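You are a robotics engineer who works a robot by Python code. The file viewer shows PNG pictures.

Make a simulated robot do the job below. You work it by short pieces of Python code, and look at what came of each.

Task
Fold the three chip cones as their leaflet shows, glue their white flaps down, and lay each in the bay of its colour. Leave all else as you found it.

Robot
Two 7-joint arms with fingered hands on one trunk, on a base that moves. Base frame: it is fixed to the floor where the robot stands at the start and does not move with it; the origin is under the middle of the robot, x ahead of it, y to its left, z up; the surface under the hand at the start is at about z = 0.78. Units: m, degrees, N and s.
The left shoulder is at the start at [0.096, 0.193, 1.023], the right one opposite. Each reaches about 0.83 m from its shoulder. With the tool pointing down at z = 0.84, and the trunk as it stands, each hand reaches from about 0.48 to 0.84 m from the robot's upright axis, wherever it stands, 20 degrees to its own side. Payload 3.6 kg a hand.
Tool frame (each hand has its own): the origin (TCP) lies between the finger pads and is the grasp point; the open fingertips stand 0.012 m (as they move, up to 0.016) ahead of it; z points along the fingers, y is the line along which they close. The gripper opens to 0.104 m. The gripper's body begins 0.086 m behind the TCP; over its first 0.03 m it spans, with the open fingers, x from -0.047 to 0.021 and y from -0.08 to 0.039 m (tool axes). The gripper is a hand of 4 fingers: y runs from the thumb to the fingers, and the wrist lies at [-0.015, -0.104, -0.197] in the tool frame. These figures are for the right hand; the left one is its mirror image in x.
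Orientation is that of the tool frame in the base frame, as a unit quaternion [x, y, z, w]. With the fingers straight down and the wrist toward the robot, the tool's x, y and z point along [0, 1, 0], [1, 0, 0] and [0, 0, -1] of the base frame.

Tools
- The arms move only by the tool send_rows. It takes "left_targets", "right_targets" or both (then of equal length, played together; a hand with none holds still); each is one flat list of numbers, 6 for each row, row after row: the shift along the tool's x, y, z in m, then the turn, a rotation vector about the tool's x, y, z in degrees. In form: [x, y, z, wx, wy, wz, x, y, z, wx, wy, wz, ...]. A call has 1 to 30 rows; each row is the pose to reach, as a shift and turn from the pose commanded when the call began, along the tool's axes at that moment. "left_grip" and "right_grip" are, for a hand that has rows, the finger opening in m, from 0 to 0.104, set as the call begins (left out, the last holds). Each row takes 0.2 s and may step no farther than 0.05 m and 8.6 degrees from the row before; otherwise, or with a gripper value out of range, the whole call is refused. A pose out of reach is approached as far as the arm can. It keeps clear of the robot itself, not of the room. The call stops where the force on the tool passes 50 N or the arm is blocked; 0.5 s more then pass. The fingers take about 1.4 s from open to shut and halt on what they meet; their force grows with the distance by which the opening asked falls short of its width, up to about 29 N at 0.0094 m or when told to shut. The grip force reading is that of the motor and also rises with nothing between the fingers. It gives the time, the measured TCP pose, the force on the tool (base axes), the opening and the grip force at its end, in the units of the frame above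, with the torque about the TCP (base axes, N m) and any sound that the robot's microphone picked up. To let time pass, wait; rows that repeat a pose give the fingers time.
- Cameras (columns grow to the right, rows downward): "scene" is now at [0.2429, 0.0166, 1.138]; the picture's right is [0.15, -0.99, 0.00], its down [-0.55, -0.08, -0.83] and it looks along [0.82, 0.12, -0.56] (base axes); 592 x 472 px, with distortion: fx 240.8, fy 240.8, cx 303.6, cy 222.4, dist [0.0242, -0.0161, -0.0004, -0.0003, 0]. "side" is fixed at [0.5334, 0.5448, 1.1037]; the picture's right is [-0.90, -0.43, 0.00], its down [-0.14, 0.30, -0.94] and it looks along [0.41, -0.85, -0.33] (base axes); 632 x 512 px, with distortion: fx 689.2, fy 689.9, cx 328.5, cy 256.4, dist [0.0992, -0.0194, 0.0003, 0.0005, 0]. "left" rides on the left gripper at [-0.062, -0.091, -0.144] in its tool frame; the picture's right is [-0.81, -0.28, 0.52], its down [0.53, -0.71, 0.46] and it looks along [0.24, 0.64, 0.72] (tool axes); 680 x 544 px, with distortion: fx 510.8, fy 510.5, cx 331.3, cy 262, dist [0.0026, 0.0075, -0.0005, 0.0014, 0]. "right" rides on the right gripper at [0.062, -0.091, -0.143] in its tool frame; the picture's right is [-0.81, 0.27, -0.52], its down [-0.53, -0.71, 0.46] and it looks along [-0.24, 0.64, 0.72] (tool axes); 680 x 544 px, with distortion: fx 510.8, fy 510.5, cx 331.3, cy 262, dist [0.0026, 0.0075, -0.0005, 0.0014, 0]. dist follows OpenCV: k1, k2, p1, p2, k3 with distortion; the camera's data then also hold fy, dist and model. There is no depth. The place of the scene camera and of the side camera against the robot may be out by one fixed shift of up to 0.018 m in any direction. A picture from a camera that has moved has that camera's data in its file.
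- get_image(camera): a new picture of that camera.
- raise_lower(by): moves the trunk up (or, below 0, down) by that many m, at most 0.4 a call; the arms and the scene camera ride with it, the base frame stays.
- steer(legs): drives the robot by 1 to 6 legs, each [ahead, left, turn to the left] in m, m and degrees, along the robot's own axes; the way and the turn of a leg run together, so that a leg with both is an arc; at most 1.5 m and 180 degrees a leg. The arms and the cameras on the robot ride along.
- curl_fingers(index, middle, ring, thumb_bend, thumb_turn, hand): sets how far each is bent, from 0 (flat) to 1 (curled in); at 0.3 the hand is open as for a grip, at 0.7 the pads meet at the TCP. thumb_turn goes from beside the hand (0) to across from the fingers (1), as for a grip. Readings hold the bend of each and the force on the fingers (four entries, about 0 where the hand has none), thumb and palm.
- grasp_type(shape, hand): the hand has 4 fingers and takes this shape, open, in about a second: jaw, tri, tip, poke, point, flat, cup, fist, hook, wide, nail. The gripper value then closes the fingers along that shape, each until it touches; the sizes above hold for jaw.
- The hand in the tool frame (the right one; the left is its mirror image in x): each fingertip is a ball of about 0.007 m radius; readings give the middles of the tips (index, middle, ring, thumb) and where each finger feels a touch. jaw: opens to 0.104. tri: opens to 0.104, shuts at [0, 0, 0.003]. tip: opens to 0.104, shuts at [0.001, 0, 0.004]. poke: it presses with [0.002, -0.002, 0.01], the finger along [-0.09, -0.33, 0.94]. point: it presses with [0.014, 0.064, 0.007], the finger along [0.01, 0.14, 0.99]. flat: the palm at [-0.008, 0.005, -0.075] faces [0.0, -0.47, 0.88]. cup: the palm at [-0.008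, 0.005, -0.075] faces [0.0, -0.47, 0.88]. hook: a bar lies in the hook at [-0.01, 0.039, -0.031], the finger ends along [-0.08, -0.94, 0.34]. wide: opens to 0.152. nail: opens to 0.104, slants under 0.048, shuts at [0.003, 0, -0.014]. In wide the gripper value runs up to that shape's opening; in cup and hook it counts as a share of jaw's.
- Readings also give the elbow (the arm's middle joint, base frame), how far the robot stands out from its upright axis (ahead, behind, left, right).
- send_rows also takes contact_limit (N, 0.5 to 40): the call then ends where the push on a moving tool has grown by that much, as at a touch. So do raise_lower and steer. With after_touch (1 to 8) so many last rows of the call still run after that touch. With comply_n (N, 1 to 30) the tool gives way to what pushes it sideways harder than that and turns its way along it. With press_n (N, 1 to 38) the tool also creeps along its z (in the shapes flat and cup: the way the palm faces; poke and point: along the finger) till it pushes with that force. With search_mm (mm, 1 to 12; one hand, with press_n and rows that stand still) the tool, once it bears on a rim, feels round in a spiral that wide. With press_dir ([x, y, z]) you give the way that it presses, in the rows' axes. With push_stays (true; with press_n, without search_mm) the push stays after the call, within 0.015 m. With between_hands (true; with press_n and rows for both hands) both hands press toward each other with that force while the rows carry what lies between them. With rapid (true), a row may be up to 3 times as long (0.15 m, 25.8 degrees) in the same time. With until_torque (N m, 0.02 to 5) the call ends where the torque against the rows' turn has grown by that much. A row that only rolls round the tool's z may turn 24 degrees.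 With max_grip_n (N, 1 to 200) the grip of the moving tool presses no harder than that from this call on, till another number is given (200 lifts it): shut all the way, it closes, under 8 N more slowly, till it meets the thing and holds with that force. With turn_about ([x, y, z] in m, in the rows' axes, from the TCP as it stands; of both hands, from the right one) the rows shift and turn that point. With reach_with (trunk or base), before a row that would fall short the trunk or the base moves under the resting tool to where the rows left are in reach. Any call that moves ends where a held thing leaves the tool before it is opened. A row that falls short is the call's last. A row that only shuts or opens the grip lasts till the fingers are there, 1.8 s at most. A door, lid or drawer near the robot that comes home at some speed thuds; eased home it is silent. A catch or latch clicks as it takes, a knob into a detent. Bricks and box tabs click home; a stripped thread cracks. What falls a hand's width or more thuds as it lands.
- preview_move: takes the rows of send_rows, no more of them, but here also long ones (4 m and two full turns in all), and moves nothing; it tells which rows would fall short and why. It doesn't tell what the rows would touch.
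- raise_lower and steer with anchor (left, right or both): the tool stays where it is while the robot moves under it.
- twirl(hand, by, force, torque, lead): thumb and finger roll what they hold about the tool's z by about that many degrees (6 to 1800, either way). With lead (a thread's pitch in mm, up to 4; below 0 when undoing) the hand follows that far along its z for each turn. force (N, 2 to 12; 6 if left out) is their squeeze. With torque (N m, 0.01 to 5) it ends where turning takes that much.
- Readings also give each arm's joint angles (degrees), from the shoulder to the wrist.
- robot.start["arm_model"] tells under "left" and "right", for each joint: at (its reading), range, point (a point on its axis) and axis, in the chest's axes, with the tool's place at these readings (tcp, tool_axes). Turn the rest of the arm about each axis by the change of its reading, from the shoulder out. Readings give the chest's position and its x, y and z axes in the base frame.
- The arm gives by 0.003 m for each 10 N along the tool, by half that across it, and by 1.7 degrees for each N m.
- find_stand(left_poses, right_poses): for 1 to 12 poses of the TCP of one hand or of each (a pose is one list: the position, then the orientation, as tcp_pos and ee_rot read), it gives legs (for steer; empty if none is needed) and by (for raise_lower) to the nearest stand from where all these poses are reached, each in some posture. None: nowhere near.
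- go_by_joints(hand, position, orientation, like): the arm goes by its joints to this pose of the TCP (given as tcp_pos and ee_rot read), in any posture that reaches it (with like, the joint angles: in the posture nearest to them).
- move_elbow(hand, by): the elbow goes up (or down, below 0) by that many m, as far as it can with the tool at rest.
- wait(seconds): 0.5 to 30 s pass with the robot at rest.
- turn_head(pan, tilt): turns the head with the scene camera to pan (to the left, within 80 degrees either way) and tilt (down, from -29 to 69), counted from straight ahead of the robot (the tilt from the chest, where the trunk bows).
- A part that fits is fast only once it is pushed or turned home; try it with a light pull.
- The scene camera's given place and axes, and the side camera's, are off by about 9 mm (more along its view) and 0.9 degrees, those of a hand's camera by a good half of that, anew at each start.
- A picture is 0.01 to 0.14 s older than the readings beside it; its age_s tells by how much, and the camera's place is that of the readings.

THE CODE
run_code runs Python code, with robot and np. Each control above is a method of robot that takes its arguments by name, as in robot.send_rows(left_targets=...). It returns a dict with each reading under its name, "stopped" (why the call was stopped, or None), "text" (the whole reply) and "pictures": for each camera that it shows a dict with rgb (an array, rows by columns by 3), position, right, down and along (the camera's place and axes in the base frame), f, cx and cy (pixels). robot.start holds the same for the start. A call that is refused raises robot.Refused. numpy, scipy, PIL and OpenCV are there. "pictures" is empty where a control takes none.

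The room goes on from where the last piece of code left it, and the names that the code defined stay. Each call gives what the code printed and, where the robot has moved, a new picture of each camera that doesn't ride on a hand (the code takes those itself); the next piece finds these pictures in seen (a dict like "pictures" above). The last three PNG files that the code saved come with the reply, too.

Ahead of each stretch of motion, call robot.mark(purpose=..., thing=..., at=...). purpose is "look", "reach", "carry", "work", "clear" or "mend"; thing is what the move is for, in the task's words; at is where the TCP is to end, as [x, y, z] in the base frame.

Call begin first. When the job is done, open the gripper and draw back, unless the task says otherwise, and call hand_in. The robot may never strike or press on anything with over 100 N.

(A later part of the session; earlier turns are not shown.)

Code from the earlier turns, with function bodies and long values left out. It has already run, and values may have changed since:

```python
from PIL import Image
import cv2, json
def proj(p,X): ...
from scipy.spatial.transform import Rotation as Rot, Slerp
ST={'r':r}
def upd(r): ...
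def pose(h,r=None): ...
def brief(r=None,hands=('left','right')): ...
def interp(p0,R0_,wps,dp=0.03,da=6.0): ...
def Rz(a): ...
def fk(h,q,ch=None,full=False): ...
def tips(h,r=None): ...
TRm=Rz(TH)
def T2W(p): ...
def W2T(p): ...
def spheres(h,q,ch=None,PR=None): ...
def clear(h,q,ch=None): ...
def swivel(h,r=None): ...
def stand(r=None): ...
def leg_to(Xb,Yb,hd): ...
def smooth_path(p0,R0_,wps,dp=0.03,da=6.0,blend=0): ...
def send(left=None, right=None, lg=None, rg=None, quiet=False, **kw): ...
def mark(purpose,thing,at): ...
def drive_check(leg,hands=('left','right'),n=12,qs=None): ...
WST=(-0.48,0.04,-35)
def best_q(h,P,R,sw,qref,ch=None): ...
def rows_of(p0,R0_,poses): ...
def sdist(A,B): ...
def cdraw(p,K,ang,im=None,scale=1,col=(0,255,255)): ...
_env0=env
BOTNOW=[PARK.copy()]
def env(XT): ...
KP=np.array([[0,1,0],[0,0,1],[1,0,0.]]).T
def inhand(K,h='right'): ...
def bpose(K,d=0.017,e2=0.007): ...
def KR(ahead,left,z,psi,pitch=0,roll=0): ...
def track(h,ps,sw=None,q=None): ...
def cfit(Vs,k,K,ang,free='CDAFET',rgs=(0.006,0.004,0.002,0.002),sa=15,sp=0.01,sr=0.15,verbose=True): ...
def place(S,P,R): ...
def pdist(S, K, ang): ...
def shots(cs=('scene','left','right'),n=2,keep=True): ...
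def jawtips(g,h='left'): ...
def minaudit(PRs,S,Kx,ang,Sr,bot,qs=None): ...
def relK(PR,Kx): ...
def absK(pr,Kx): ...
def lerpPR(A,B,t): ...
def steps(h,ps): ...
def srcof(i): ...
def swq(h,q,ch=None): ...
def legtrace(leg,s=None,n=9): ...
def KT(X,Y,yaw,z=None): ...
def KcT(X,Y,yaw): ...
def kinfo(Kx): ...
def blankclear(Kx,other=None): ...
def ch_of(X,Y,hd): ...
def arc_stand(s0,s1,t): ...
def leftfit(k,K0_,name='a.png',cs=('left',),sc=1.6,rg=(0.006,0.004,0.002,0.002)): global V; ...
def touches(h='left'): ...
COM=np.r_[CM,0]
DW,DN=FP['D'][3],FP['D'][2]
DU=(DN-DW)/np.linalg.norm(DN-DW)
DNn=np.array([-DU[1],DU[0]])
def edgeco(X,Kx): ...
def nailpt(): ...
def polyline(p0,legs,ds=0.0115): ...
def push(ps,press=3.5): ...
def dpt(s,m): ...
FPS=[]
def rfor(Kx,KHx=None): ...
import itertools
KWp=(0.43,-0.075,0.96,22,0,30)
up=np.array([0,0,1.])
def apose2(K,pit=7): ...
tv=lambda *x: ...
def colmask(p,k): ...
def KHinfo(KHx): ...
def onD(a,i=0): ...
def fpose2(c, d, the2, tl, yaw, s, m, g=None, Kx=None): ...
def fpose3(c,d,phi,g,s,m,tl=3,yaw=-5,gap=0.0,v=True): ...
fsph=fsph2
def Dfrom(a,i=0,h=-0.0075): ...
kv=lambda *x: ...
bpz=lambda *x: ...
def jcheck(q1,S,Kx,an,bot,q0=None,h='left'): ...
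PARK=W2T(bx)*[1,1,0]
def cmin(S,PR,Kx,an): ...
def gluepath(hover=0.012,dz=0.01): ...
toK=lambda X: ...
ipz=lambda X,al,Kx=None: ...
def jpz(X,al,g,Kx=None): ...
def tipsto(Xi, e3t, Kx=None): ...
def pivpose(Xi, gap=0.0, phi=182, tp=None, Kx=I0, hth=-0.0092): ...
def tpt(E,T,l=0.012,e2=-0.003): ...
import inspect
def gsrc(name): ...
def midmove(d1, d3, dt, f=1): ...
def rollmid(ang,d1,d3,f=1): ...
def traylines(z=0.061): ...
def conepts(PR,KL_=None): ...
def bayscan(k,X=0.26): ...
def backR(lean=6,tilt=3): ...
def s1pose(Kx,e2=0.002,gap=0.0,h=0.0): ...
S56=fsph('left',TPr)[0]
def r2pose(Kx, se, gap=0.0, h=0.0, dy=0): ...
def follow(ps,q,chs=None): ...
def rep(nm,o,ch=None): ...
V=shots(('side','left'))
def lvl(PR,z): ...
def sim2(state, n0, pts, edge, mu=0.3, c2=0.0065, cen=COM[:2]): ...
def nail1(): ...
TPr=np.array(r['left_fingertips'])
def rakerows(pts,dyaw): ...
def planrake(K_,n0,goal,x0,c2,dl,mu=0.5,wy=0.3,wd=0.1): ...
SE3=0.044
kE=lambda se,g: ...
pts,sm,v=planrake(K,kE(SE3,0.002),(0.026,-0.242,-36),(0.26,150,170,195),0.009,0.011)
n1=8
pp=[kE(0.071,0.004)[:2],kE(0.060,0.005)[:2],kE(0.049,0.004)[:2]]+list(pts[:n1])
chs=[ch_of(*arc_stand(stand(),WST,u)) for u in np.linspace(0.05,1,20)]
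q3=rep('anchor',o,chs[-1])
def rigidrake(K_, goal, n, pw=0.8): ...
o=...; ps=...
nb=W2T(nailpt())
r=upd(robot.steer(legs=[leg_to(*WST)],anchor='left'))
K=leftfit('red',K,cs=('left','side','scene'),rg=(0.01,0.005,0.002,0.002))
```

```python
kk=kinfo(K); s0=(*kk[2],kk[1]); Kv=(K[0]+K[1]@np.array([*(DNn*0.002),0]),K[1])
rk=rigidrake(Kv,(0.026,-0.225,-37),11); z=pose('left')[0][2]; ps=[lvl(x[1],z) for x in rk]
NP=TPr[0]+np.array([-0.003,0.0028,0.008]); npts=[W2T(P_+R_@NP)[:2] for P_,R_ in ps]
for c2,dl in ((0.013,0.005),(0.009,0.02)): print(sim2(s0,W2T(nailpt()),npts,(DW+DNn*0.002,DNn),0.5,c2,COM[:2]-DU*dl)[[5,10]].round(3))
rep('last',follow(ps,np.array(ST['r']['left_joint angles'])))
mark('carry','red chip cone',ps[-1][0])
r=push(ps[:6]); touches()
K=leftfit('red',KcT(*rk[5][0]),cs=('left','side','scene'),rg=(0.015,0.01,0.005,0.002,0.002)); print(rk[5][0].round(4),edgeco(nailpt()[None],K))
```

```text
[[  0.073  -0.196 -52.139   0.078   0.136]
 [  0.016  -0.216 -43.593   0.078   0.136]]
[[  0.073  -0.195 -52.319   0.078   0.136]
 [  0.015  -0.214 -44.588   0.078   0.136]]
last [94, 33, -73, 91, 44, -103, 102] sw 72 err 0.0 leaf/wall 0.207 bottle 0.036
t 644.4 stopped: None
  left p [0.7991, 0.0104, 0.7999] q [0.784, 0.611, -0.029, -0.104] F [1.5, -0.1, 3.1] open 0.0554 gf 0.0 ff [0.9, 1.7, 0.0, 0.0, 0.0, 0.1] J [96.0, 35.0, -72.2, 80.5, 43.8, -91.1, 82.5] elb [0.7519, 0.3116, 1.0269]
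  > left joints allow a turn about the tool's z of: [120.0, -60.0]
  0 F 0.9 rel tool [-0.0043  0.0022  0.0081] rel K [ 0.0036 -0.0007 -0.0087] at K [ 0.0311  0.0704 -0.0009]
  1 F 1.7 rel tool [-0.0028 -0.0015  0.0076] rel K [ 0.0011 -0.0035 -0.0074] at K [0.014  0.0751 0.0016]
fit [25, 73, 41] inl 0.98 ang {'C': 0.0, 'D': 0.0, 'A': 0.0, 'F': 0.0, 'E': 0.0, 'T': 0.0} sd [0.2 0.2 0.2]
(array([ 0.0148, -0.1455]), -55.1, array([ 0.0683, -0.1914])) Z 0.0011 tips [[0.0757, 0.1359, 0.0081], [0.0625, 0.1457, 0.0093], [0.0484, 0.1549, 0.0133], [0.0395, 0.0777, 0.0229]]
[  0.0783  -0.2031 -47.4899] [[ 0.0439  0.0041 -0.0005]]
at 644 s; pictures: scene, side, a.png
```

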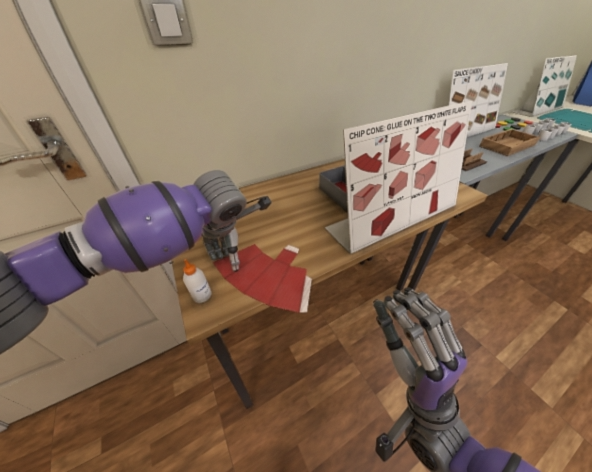

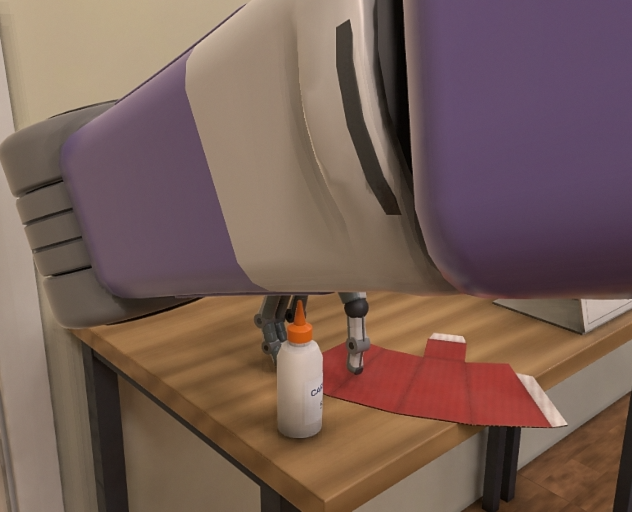

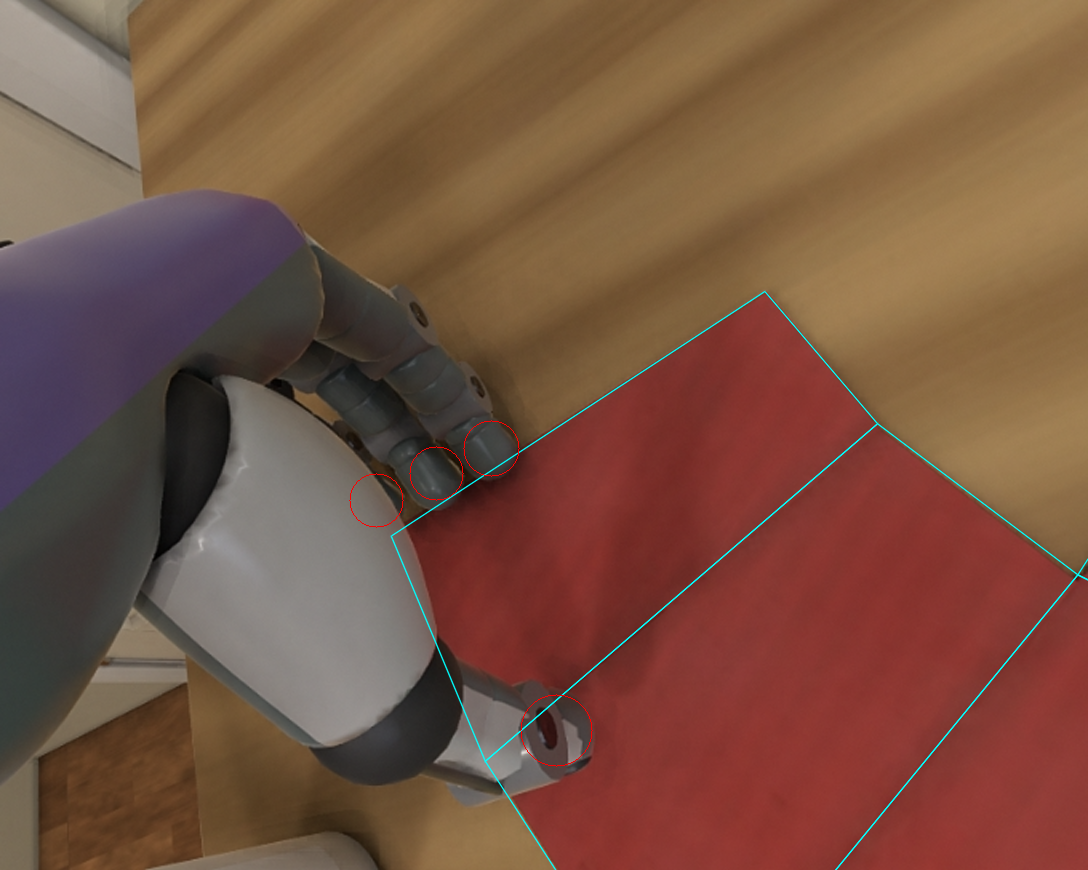

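```python
S30,tg30=fsph('right',jawtips(0.03,'right')); qR=np.array(ST['r']['right_joint angles'])
for yaw in (-54,-50,-45):
  for cx in (0.020,0.024):
    Kx=KcT(cx,-0.195,yaw); Pb,Rb=bpose(Kx,0.035,0.0085); Sp=place(S30,Pb,Rb); e=env(W2T(Sp[:,:3])); d=e['table']-Sp[:,3]
    pre=(Pb-Kx[1][:,0]*0.055,Rb); ps=smooth_path(*pose('right'),[pre,(Pb,Rb)],0.03,6,1); tr=track('right',ps)
    print(yaw,cx,'table %.4f sph %d'%(d.min(),d.argmin()),tr[-1][0].round(),round(max(e_ for q,e_ in tr),4),'sw',swq('right',tr[-1][0]),{k:v for k,v in clear('right',tr[-1][0]).items() if k in('table','leg')},blankclear(Kx)['bottle'])
print(robot.preview_move(right_targets=rows_of(*pose('right'),ps))['text'][:300])
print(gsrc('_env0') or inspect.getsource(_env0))
```

```text
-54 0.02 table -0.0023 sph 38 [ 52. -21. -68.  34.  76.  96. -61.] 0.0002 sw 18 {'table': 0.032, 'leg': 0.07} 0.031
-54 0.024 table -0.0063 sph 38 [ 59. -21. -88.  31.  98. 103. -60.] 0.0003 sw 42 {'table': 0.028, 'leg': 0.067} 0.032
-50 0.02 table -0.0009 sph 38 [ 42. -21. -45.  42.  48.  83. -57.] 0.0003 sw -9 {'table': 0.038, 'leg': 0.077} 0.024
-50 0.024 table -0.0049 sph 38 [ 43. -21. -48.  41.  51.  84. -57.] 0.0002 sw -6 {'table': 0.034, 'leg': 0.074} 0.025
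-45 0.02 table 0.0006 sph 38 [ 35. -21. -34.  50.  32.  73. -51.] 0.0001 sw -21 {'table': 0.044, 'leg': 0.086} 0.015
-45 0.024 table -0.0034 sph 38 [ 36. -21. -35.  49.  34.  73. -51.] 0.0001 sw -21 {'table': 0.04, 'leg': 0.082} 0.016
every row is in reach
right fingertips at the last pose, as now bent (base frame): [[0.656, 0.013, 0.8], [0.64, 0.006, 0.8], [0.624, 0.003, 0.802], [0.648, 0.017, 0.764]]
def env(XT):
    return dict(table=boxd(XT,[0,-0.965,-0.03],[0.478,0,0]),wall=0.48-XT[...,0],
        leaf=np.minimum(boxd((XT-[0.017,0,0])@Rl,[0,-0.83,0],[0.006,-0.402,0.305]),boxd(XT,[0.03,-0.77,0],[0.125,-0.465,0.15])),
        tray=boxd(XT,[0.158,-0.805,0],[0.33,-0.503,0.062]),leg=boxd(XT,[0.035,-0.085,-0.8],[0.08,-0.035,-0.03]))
at 644 s; pictures: scene, side
```

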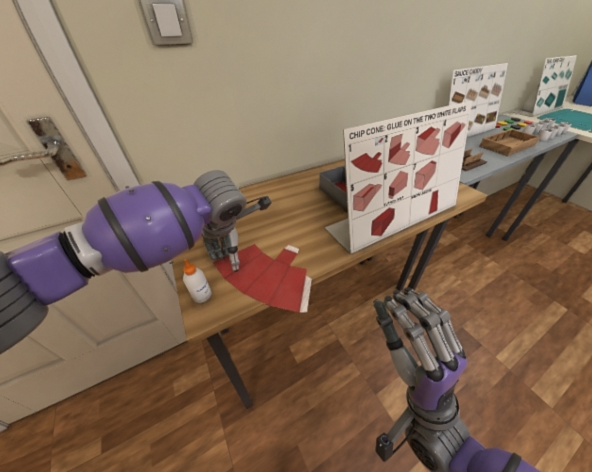

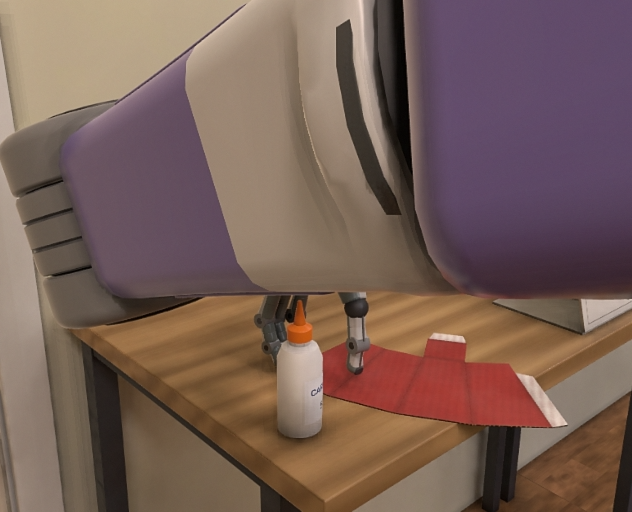

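```python
kk=kinfo(K); s0=(*kk[2],kk[1]); n0=W2T(nailpt()); print(n0)
# refit of the push model on the last two pushes
for c2 in (0.016,0.02,0.024): print(c2,sim2((0.139,-0.1896,-64.3),np.array([0.2519,-0.1477]),npts[:6],(DW+DNn*0.003,DNn),0.8,c2)[-1].round(4))
for ang_ in (175,185,195):
    pts=polyline(n0,[(0.058,ang_,ang_)],0.0097); sm=sim2(s0,n0,pts,(DW+DNn*0.004,DNn),0.8,0.02); Kx=KcT(*sm[-1][:3])
    ps=rakerows(pts,np.linspace(0.5,3,6)); o=follow(ps,np.array(ST['r']['left_joint angles']))
    print(ang_,sm[-1].round(4),blankclear(Kx)['bottle'],minaudit(ps,S56,None,None,None,BOTNOW[0])['bottle'],min(x[3] for x in o),o[-1][0].round())
    for dyw in (0,3):
        Pb,Rb=bpose(Kx,0.034,0.0085); Rb=Rz(dyw)@Rb; pre=(Pb-Rb[:,2]*0.055,Rb); pr=smooth_path(*pose('right'),[pre,(Pb,Rb)],0.03,6,1); tr=track('right',pr); Sp=place(S30,Pb,Rb)
        print('   ',dyw,tr[-1][0].round(),round(max(e_ for q,e_ in tr),4),round(float((env(W2T(Sp[:,:3]))['table']-Sp[:,3]).min()),4),robot.preview_move(right_targets=rows_of(*pose('right'),pr))['text'].split('\n')[0][:200])
```

```text
[ 0.1733 -0.132   0.0013]
0.016 [  0.0709  -0.1943 -52.7898   0.079    0.1367]
0.02 [  0.0693  -0.1916 -54.3177   0.079    0.1367]
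0.024 [  0.0681  -0.1895 -55.4903   0.0789   0.1367]
175 [  0.0188  -0.1988 -47.9385   0.0796   0.1375] 0.024 0.027 0.03 [ 93.  37. -72.  94.  43. -99.  94.]
    0 [ 38. -21. -38.  47.  38.  77. -54.] 0.0001 0.0015 every row is in reach
    3 [ 34. -21. -33.  51.  31.  72. -51.] 0.0001 0.0015 every row is in reach
185 [  0.0165  -0.2058 -49.7987   0.0796   0.1375] 0.033 0.036 0.038 [ 94.  35. -72.  92.  43. -99.  94.]
    0 [ 39. -21. -39.  46.  41.  79. -55.] 0.0001 0.0032 every row is in reach
    3 [ 35. -21. -34.  50.  33.  74. -52.] 0.0001 0.0032 every row is in reach
195 [  0.0159  -0.2121 -51.8737   0.0796   0.1375] 0.043 0.046 0.047 [ 94.  33. -73.  90.  43. -99.  94.]
    0 [ 41. -21. -41.  44.  45.  82. -57.] 0.0002 0.0032 every row is in reach
    3 [ 37. -21. -35.  48.  37.  76. -54.] 0.0001 0.0031 every row is in reach
at 644 s; pictures: scene, side
```

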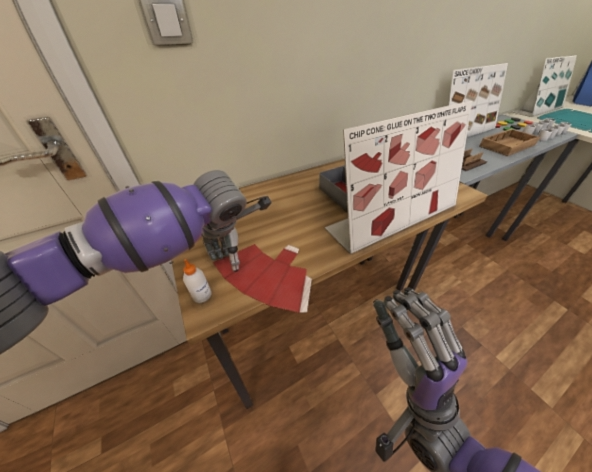

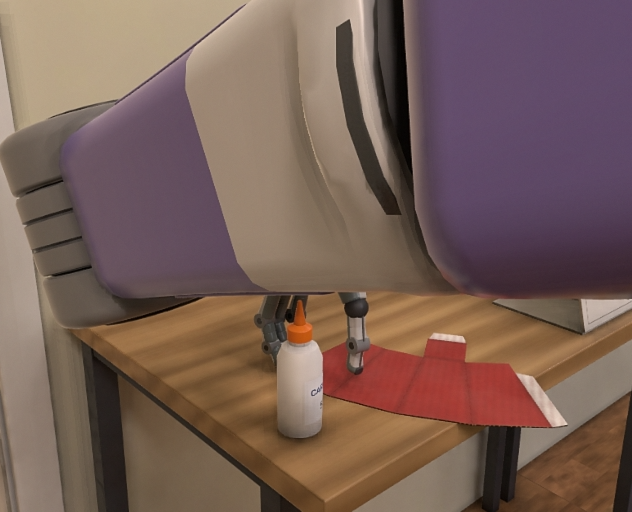

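```python
pts=polyline(n0,[(0.057,185,185)],0.0095); sm=sim2(s0,n0,pts,(DW+DNn*0.004,DNn),0.8,0.02)
ps=rakerows(pts,np.linspace(0.7,4,6))
mark('carry','red chip cone',ps[-1][0])
r=push(ps); touches()
K=leftfit('red',KcT(*sm[-1][:3]),cs=('left','side','scene'),rg=(0.01,0.005,0.002,0.002)); print(sm[-1].round(4),edgeco(nailpt()[None],K),blankclear(K))
im=np.array(Image.open('a.png'))
for y0,y1 in ((-0.0,-0.33),):
    u=proj(V['left'],np.array([T2W([0,y,0]) for y in np.linspace(y0,y1,12)]))*1.6; cv2.polylines(im,[u.round().astype(np.int32)],False,(255,255,0),1)
Image.fromarray(im).save('a.png')
```

```text
t 646.1 stopped: None
  left p [0.7452, 0.0246, 0.799] q [0.763, 0.638, -0.032, -0.104] F [2.1, -1.4, 3.7] open 0.0557 gf 0.1 ff [3.6, 0.0, 0.1, 0.1, 0.0, 0.0] J [93.3, 34.4, -71.6, 91.3, 42.7, -99.9, 94.2] elb [0.7472, 0.3154, 1.0121]
  > left joints allow a turn about the tool's z of: [150.0, -80.0]
  0 F 3.6 rel tool [-0.004   0.002   0.0081] rel K [ 0.0031 -0.0011 -0.0086] at K [ 0.0504  0.088  -0.0017]
fit [24, 85, 44] inl 0.96 ang {'C': 0.0, 'D': 0.0, 'A': 0.0, 'F': 0.0, 'E': 0.0, 'T': 0.0} sd [0.1 0.2 0.2]
(array([-0.0399, -0.1586]), -52.6, array([ 0.0155, -0.2022])) Z 0.0011 tips [[0.0738, 0.1385, 0.0077], [0.0602, 0.1471, 0.0088], [0.0459, 0.1558, 0.0128], [0.039, 0.0785, 0.0222]]
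[  0.0174  -0.2055 -49.8989   0.0796   0.1375] [[ 0.0414  0.0047 -0.0015]] {'foot': 0.095, 'tray': 0.222, 'wall': 0.355, 'bottle': 0.035}
at 646 s; pictures: scene, side, a.png
```

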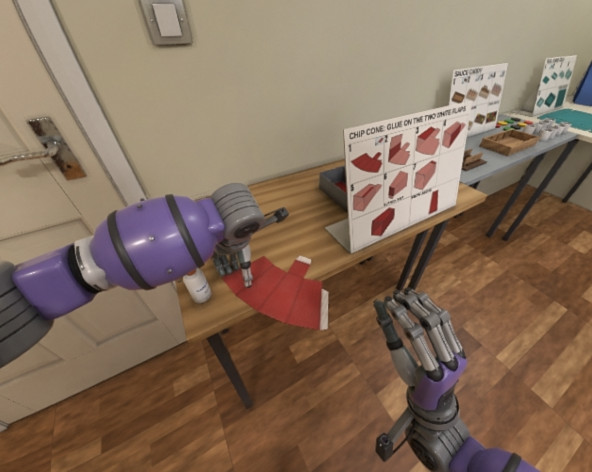

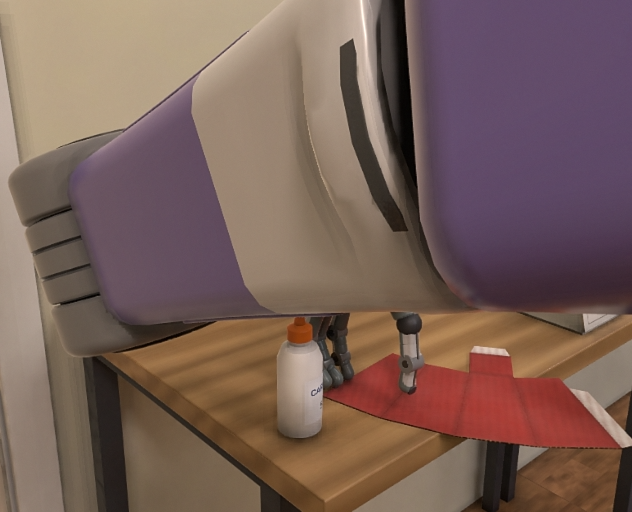

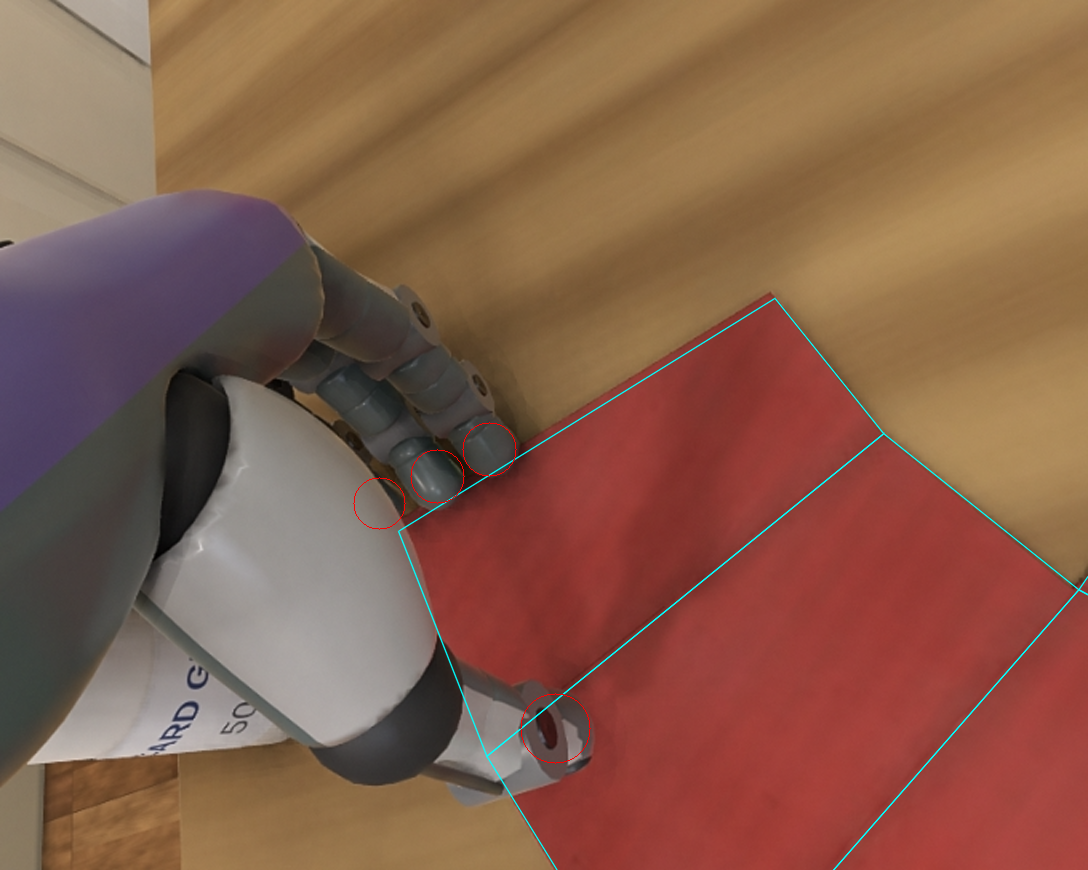

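```python
Pb,Rb=bpose(K,0.034,0.0088); Rb=Rz(2)@Rb; ez=K[1][:,0]; P,R=pose('right'); print(W2T(P),W2T(Pb))
pre=(Pb-ez*0.05,Rb); pre0=(Pb-ez*0.085+up*0.012+tv(-0.015,-0.01,0),Rb)
pr=smooth_path(P,R,[pre0,pre],0.03,6.5,1); tr=track('right',pr); SLa=np.vstack([spheres('left',np.array(ST['r']['left_joint angles'])),place(fsph('left')[0],*pose('left'))])
print(len(pr),steps('right',pr),tr[-1])
print('card',[round(float(min(v.min() for v in pdist(place(S30,*x),K,np.zeros(6)).values())),3) for x in pr])
print('table',[round(float((env(W2T(place(S30,*x)[:,:3]))['table']-S30[:,3]).min()),3) for x in pr],'left',min(sdist(spheres('right',q),SLa) for q,e in tr),sdist(place(S30,Pb,Rb),SLa))
t=robot.preview_move(right_targets=rows_of(P,R,pr+interp(*pre,[(Pb,Rb)],0.02,5)))['text']; print(t[:100])
if t.startswith('every'):
    mark('reach','red chip cone',Pb)
    r=send(right=pr,rg=0.03); print(r['right_fingertips'])
    V=shots(('scene','right','side','left')); Kf,a_=cfit([V[c] for c in ('scene','right','side','left')],'red',K,np.zeros(6),free='AF',sa=4); print(kinfo(Kf),W2T(Kf[0]),Rot.from_matrix(TRm.T@Kf[1]).as_euler('ZYX',degrees=True))
    im=np.array(cdraw(V['right'],Kf,a_,scale=1.6))
    for zz in (0,-0.03): u=proj(V['right'],np.array([T2W([0,y,zz]) for y in np.linspace(-0.13,-0.4,12)]))*1.6; cv2.polylines(im,[u.round().astype(np.int32)],False,(255,255,0),1)
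    Image.fromarray(im).save('a.png')
```

```text
[-0.1934 -0.2783  0.1641] [-0.0123 -0.1803  0.0038]
12 (np.float64(0.024), np.float64(6.1)) (array([ 33.5254, -21.    , -45.9415,  49.0322,  42.7541,  84.1975, -60.0386]), np.float64(0.0002527905709048092))
card [0.119, 0.102, 0.089, 0.077, 0.065, 0.053, 0.042, 0.035, 0.035, 0.036, 0.027, 0.016]
table [0.205, 0.187, 0.17, 0.153, 0.137, 0.121, 0.106, 0.092, 0.08, 0.068, 0.051, 0.033] left 0.12728852776523214 0.04585978420578367
every row is in reach
right fingertips at the last pose, as now bent (base frame): [[0.649, 0.012, 0
t 650.2 stopped: None
  right p [0.6266, 0.0649, 0.782] q [0.75, 0.12, 0.104, 0.643] F [-0.1, 0.6, 0.5] open 0.0291 gf 0.2 ff [0.0, 0.0, 0.1, 0.1, 0.0, 0.0] J [48.9, -14.0, -80.0, 48.3, 80.4, 99.9, -68.1] elb [0.3024, 0.1961, 0.8499]
  > right joints allow a turn about the tool's z of: [10.0, -110.0]
[[0.0067, 0.0221, 0.0035], [-0.0113, 0.0211, 0.0048], [-0.0277, 0.0228, -0.0002], [0.0002, -0.0225, 0.0031]]
fit [41, 24, 80, 27] inl 0.94 ang {'C': 0.0, 'D': 0.0, 'A': 1.1, 'F': -1.4, 'E': 0.0, 'T': 0.0} sd [0.2 0.3 0.2 0.9 2.4]
(array([-0.0402, -0.1565]), -53.0, array([ 0.0149, -0.2005])) [-0.0402 -0.1565  0.0021] [-52.9931   0.0242  -0.0497]
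at 650 s; pictures: scene, side, a.png
```

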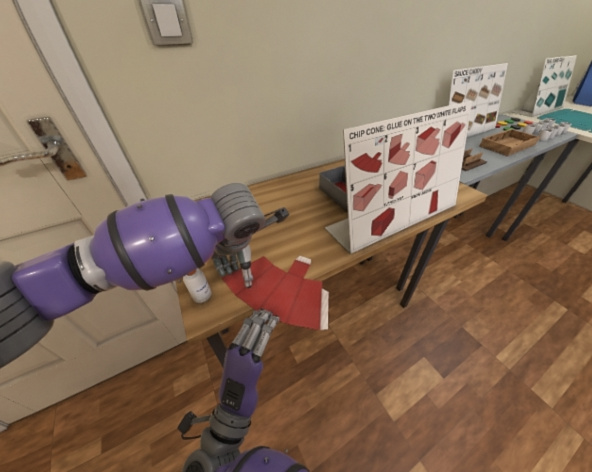

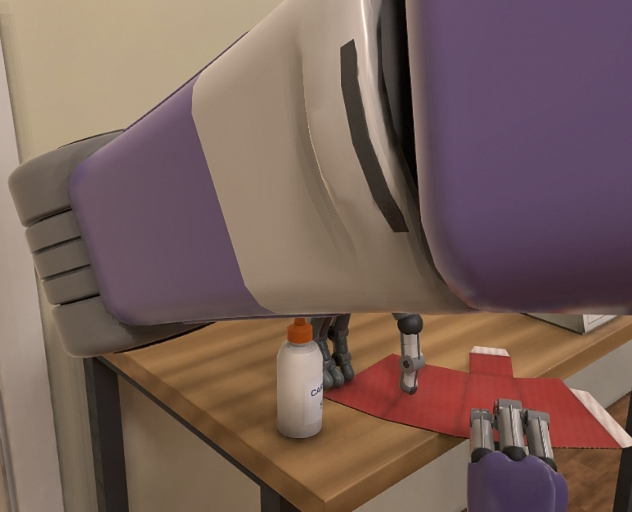

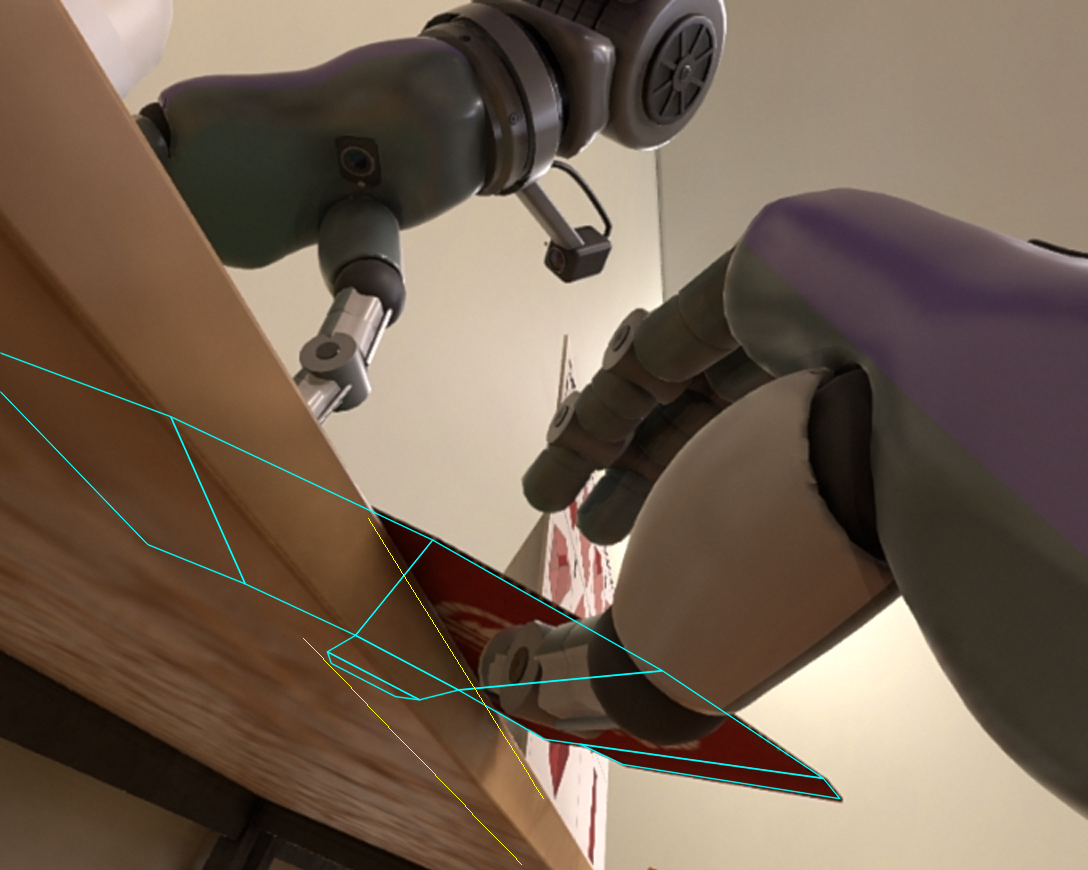

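```python
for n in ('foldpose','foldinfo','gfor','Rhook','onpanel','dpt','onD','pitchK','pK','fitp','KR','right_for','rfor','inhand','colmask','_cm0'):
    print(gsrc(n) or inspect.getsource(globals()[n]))
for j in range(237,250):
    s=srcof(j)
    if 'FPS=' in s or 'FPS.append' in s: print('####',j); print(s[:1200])
print([x[1:] for x in FPS]); print(KP)
```

```text
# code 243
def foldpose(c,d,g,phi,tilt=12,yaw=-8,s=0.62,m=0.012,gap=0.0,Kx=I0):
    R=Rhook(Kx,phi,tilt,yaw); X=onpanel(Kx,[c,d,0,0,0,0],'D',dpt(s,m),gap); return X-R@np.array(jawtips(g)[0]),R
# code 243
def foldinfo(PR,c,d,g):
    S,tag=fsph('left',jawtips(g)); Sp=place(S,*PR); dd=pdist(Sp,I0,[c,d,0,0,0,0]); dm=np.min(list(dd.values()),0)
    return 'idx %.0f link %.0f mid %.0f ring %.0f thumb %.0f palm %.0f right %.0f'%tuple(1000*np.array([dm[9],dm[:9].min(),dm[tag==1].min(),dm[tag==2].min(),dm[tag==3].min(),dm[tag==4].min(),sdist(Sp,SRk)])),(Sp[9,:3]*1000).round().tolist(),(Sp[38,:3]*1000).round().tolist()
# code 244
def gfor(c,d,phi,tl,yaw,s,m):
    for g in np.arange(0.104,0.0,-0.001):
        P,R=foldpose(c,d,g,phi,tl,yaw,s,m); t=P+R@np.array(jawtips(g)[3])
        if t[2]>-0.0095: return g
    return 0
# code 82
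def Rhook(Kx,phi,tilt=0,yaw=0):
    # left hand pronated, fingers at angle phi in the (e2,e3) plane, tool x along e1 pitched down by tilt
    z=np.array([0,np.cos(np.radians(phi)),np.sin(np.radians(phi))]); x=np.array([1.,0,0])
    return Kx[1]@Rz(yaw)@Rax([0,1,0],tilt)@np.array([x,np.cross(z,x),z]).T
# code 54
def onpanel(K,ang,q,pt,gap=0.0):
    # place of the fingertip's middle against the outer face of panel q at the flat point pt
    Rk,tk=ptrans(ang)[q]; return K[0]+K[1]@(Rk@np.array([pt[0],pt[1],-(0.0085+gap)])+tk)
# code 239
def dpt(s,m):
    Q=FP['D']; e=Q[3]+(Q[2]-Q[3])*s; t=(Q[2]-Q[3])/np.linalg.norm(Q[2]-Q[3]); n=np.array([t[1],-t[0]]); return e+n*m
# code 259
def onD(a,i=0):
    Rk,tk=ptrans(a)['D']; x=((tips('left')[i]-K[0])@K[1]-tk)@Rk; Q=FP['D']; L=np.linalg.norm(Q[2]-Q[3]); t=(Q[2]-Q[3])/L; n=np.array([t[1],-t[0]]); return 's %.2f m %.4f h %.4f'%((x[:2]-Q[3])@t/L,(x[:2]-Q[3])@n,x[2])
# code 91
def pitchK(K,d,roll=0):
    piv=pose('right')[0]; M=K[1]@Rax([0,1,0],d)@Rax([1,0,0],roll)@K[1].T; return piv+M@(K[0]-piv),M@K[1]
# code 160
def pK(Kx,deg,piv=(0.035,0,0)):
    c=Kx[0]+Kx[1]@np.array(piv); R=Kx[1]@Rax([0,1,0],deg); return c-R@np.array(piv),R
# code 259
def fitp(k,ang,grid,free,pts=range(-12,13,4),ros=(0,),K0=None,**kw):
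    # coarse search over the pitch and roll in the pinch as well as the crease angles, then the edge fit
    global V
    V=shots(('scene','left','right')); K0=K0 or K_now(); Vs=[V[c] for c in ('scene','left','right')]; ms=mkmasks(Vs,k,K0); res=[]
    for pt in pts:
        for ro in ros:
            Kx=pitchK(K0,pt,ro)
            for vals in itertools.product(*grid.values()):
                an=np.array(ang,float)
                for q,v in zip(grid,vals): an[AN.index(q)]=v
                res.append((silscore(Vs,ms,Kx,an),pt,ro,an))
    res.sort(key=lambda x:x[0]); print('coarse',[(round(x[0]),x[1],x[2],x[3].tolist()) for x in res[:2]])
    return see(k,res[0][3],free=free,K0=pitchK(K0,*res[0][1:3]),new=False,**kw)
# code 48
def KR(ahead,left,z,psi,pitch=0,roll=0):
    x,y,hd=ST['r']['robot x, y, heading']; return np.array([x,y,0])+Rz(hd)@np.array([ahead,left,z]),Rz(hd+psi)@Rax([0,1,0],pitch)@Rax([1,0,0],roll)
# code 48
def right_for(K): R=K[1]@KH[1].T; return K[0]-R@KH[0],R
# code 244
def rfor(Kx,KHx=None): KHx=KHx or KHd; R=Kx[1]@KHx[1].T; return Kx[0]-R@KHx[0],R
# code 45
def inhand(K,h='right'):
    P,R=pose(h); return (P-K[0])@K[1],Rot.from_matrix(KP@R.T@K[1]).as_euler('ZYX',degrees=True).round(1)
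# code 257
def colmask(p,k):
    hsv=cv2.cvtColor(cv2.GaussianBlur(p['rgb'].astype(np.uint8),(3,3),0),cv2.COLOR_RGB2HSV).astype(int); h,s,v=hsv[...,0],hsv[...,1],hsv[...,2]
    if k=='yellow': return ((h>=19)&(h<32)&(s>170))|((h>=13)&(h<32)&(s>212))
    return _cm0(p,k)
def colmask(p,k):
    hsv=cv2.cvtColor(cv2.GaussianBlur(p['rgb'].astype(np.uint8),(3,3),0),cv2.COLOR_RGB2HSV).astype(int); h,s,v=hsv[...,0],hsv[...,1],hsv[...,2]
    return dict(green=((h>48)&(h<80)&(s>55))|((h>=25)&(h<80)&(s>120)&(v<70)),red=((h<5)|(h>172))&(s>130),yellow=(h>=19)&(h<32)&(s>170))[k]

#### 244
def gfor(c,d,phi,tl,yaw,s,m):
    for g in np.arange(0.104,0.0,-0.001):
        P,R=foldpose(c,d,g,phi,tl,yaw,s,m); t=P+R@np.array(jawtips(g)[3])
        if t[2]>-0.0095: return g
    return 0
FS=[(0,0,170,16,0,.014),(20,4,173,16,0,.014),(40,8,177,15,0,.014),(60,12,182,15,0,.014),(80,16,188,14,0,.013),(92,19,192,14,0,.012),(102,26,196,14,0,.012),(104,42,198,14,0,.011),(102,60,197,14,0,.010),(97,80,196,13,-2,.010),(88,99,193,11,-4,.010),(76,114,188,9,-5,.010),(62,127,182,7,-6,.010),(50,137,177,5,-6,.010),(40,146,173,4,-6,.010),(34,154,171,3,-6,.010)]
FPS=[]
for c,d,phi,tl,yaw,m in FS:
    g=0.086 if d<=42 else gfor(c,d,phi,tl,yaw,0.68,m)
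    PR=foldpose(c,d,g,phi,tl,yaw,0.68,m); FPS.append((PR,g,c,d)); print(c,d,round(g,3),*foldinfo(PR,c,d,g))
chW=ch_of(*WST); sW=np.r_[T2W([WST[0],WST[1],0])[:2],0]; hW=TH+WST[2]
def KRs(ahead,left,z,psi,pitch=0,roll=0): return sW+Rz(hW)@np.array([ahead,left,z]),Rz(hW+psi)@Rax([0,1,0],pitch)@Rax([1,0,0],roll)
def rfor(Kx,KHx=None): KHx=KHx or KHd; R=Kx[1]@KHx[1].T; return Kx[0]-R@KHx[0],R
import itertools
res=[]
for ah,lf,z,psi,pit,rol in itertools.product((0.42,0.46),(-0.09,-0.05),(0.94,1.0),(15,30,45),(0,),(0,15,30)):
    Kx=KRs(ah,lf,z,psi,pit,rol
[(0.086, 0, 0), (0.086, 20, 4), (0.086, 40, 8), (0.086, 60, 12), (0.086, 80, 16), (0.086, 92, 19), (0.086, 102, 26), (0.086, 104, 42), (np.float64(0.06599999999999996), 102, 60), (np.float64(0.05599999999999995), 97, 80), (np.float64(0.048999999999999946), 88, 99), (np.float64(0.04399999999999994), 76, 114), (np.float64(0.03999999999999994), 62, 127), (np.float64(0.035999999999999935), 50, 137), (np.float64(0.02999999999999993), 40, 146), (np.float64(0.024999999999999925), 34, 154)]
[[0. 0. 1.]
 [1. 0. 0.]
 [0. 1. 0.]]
at 650 s; pictures: none, as the robot has not moved
```

```python
K=KT(-0.0402,-0.157,-52.9); Pb,Rb=bpose(K,0.033,0.0085); Rb=Rz(2)@Rb; P,R=pose('right'); ez=K[1][:,0]
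print(toK(P),toK(Pb),W2T(Pb))
ps=interp(P,R,[(Pb-ez*0.008,Rb)],0.014,4); ps2=[(Pb-ez*0.004,Rb),(Pb,Rb)]
t=robot.preview_move(right_targets=rows_of(P,R,ps+ps2))['text']; print(t[:200])
if t.startswith('every'):
    mark('reach','red chip cone',Pb)
    r=send(right=ps,quiet=True); r=send(right=ps2,contact_limit=2.5); print(toK(tips('right')),W2T(tips('right')))
    V=shots(('scene','right','side','left')); Kf,a_=cfit([V[c] for c in ('scene','right','side','left')],'red',K,np.zeros(6),free='AF',sa=4); print(kinfo(Kf),inhand(Kf))
    im=np.array(cdraw(V['right'],Kf,a_,scale=1.6)); Image.fromarray(im).save('a.png')
```

```text
[-0.0156  0.0084  0.0012] [0.033  0.0085 0.002 ] [-0.0135 -0.1782  0.0038]
every row is in reach
right fingertips at the last pose, as now bent (base frame): [[0.648, 0.013, 0.805], [0.632, 0.008, 0.805], [0.615, 0.006, 0.806], [0.64, 0.019, 0.76]]
t 653.0 stopped: None
  right p [0.6376, 0.0176, 0.7825] q [0.75, 0.121, 0.103, 0.642] F [-0.7, -0.3, -0.5] open 0.0291 gf 0.1 ff [0.0, 0.1, 0.1, 0.1, 0.0, 0.1] J [54.7, -13.5, -80.6, 43.8, 86.6, 97.9, -63.9] elb [0.3168, 0.1698, 0.8593]
  > right joints allow a turn about the tool's z of: [10.0, -110.0]
[[ 0.0395  0.013   0.023 ]
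 [ 0.0414 -0.005   0.0218]
 [ 0.0373 -0.0215  0.0243]
 [ 0.0325  0.0061 -0.021 ]] [[-0.006  -0.1807  0.0248]
 [-0.0192 -0.193   0.0236]
 [-0.0349 -0.1998  0.0261]
 [-0.0157 -0.1792 -0.0192]]
fit [40, 15, 72, 25] inl 0.99 ang {'C': 0.0, 'D': 0.0, 'A': 0.4, 'F': 0.1, 'E': 0.0, 'T': 0.0} sd [0.2 0.3 0.2 0.8 2.3]
(array([-0.0408, -0.158 ]), -52.3, array([ 0.0148, -0.2013])) (array([0.0326, 0.0068, 0.0019]), array([-1.8, -8.9,  0.5]))
at 653 s; pictures: scene, side, a.png
```

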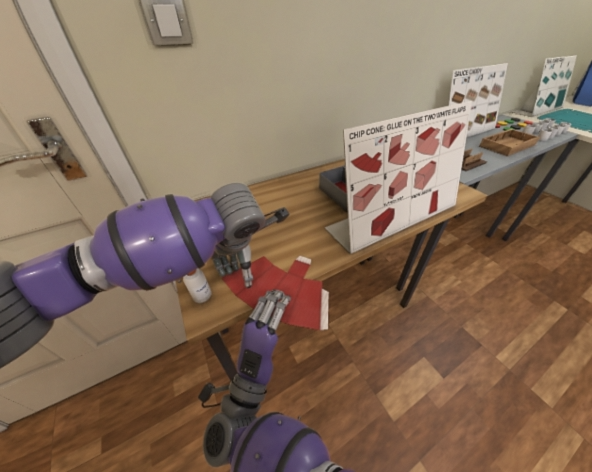

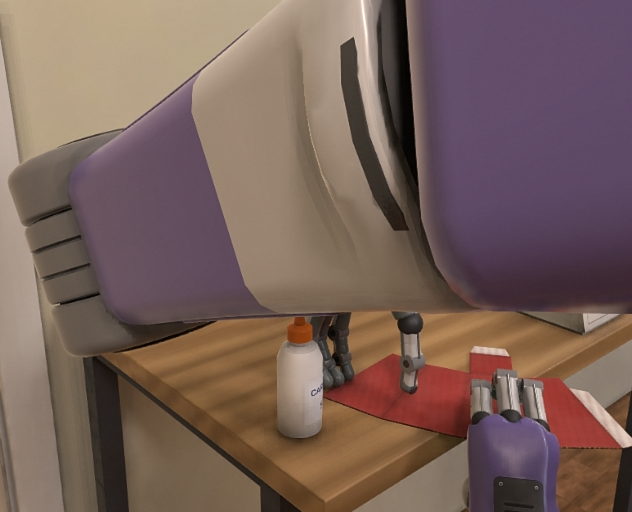

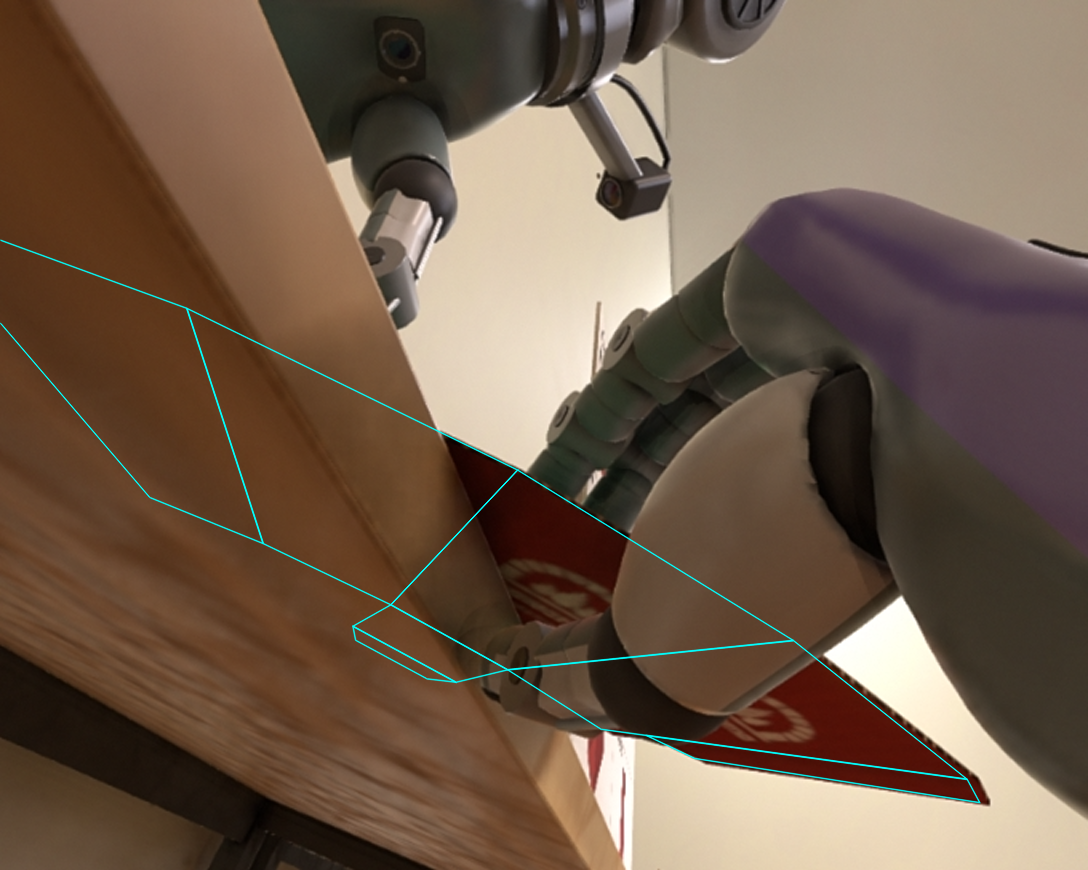

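```python
K=KT(*kinfo(Kf)[0],kinfo(Kf)[1])
def mkKH(p,ypr): Rk=KP.T@Rot.from_euler('ZYX',ypr,degrees=True).as_matrix(); return -Rk@np.array(p),Rk
print(KHinfo(mkKH((0.0335,0.008,-0.001),(-2,4.5,-6))))
KHr=mkKH((0.0335,0.008,-0.001),(-2,4.5,-6)); KW=KR(*KWp); Pw,Rw=rfor(KW,KHr); print(W2T(KW[0]),W2T(Pw))
S88=fsph('left',jawtips(0.088))[0]; P,R=pose('left'); ql=np.array(ST['r']['left_joint angles'])
PRw=absK((FPS[0][0][0]+np.array((0.01,0.065,-0.014)),FPS[0][0][1]),KW); qw=best_q('left',*PRw,42,np.array([30,33,-8,120,125,-33,-66.])); print(qw.round(),W2T(PRw[0]))
for d in ((0.0,-0.01,0.05),(-0.02,-0.02,0.08),(-0.03,-0.01,0.11)):
    L1=(P+tv(*d),R); pl=smooth_path(P,R,[(P+up*0.015+tv(0.003,0,0),R),L1],0.02,5,1); q1=track('left',pl)[-1][0]
    print(d,q1.round(),jcheck(qw,S88,K,np.zeros(6),PARK,q1))
    qs=[q1+(qw-q1)*t for t in np.linspace(0,1,9)]; print([W2T(fk('left',q)[0]).round(2).tolist() for q in qs])
```

```text
(array([ 0.0335,  0.008 , -0.001 ]), array([-2. ,  4.5, -6. ]))
[-0.1761 -0.2689  0.181 ] [-0.1418 -0.2691  0.1841]
[ 24.  35.   5. 120. 129. -40. -63.] [-0.0365 -0.1154  0.2017]
(0.0, -0.01, 0.05) [  98.   33.  -70.   92.   46. -106.   93.] ({'table': 0.001, 'wall': 0.324, 'leaf': 0.221, 'tray': 0.313, 'bottle': 0.049, 'cone': -0.001, 'right': -0.004}, 'dev 0.155 sink 0.028')
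[[0.08, -0.15, 0.07], [0.01, -0.17, 0.05], [-0.05, -0.18, 0.05], [-0.1, -0.19, 0.06], [-0.12, -0.19, 0.09], [-0.12, -0.19, 0.12], [-0.11, -0.17, 0.15], [-0.08, -0.15, 0.18], [-0.04, -0.12, 0.2]]
(-0.02, -0.02, 0.08) [ 100.   31.  -68.   96.   48. -111.   96.] ({'table': 0.026, 'wall': 0.344, 'leaf': 0.226, 'tray': 0.315, 'bottle': 0.052, 'cone': 0.022, 'right': -0.01}, 'dev 0.153 sink 0.034')
[[0.06, -0.16, 0.1], [-0.01, -0.17, 0.07], [-0.07, -0.19, 0.07], [-0.11, -0.19, 0.08], [-0.13, -0.19, 0.11], [-0.13, -0.19, 0.13], [-0.11, -0.17, 0.16], [-0.08, -0.15, 0.18], [-0.04, -0.12, 0.2]]
(-0.03, -0.01, 0.11) [ 106.   34.  -71.  100.   54. -113.   99.] ({'table': 0.054, 'wall': 0.354, 'leaf': 0.239, 'tray': 0.328, 'bottle': 0.051, 'cone': 0.048, 'right': 0.0}, 'dev 0.147 sink 0.037')
[[0.05, -0.15, 0.13], [-0.02, -0.17, 0.1], [-0.08, -0.18, 0.1], [-0.12, -0.18, 0.11], [-0.14, -0.19, 0.13], [-0.14, -0.18, 0.15], [-0.12, -0.17, 0.17], [-0.08, -0.15, 0.19], [-0.04, -0.12, 0.2]]
at 653 s; pictures: none, as the robot has not moved
```

```python
Srp=place(fsph('right')[0],*pose('right')); out=[]
print('turn',np.degrees(Rot.from_matrix(R.T@PRw[1]).magnitude()))
for (m1,f1),(m2,f2) in itertools.product((([0.075,-0.16,0.075],0.1),([0.06,-0.17,0.08],0.2)),(([0.02,-0.15,0.16],0.5),([0.0,-0.15,0.16],0.6),([0.04,-0.14,0.17],0.55))):
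    pl=smooth_path(P,R,[(P+up*0.018+tv(0.003,0,0),R),(T2W(m1),lerpPR((P,R),PRw,f1)[1]),(T2W(m2),lerpPR((P,R),PRw,f2)[1]),PRw],0.03,8,1); tr=track('left',pl)
    print(m1,m2,len(pl),[q.round().astype(int).tolist() for q,e in tr[4::4]],tr[-1][0].round(),swq('left',tr[-1][0]),round(max(e for q,e in tr),4),minaudit(pl[2:],S88,K,np.zeros(6),Srp,PARK,[q for q,e in tr[2:]]))
```

```text
turn 120.04014292325212
[0.075, -0.16, 0.075] [0.02, -0.15, 0.16] 18 [[94, 45, -69, 115, 36, -90, 93], [87, 61, -67, 133, 23, -65, 93], [68, 76, -60, 135, -13, -27, 110], [22, 36, 5, 123, -63, 33, 129]] [ 24.  31.   7. 120. -56.  44. 120.] 36 0.0003 {'table': 0.054, 'wall': 0.33, 'leaf': 0.245, 'tray': 0.331, 'bottle': 0.063, 'cone': 0.053, 'right': 0.036}
[0.075, -0.16, 0.075] [0.0, -0.15, 0.16] 18 [[93, 46, -69, 116, 35, -89, 94], [84, 63, -68, 134, 17, -61, 95], [65, 75, -59, 135, -23, -25, 116], [113, 78, -119, 132, -90, -38, 170]] [ 132.   71. -145.  130.  -95.  -53.  170.] 120 0.0539 {'table': 0.054, 'wall': 0.33, 'leaf': 0.245, 'tray': 0.33, 'bottle': 0.063, 'cone': 0.053, 'right': 0.035}
[0.075, -0.16, 0.075] [0.04, -0.14, 0.17] 17 [[93, 47, -68, 116, 36, -87, 92], [85, 66, -65, 131, 22, -55, 91], [55, 77, -47, 131, -30, -16, 123], [24, 33, 6, 120, -53, 42, 118]] [ 24.  33.   6. 120. -53.  42. 118.] 39 0.0002 {'table': 0.055, 'wall': 0.329, 'leaf': 0.246, 'tray': 0.332, 'bottle': 0.063, 'cone': 0.054, 'right': 0.036}
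[0.06, -0.17, 0.08] [0.02, -0.15, 0.16] 18 [[93, 43, -70, 112, 35, -90, 94], [87, 61, -67, 132, 23, -66, 93], [69, 76, -60, 135, -14, -27, 111], [22, 36, 5, 123, -63, 34, 129]] [ 24.  31.   7. 120. -56.  44. 120.] 36 0.0003 {'table': 0.041, 'wall': 0.333, 'leaf': 0.244, 'tray': 0.32, 'bottle': 0.054, 'cone': 0.04, 'right': 0.025}
[0.06, -0.17, 0.08] [0.0, -0.15, 0.16] 19 [[93, 43, -70, 112, 35, -90, 94], [86, 59, -69, 131, 20, -67, 95], [73, 73, -64, 136, -8, -34, 106], [38, 73, -33, 131, -90, -13, 170]] [ 132.   71. -145.  130.  -95.  -53.  170.] 120 0.0539 {'table': 0.041, 'wall': 0.333, 'leaf': 0.244, 'tray': 0.319, 'bottle': 0.054, 'cone': 0.04, 'right': 0.025}
[0.06, -0.17, 0.08] [0.04, -0.14, 0.17] 18 [[93, 43, -70, 112, 35, -89, 94], [87, 61, -67, 129, 24, -63, 91], [70, 77, -59, 133, -8, -25, 108], [23, 38, 4, 123, -61, 32, 128]] [ 24.  32.   6. 120. -54.  43. 119.] 39 0.0002 {'table': 0.041, 'wall': 0.333, 'leaf': 0.244, 'tray': 0.32, 'bottle': 0.054, 'cone': 0.04, 'right': 0.025}
at 653 s; pictures: none, as the robot has not moved
```

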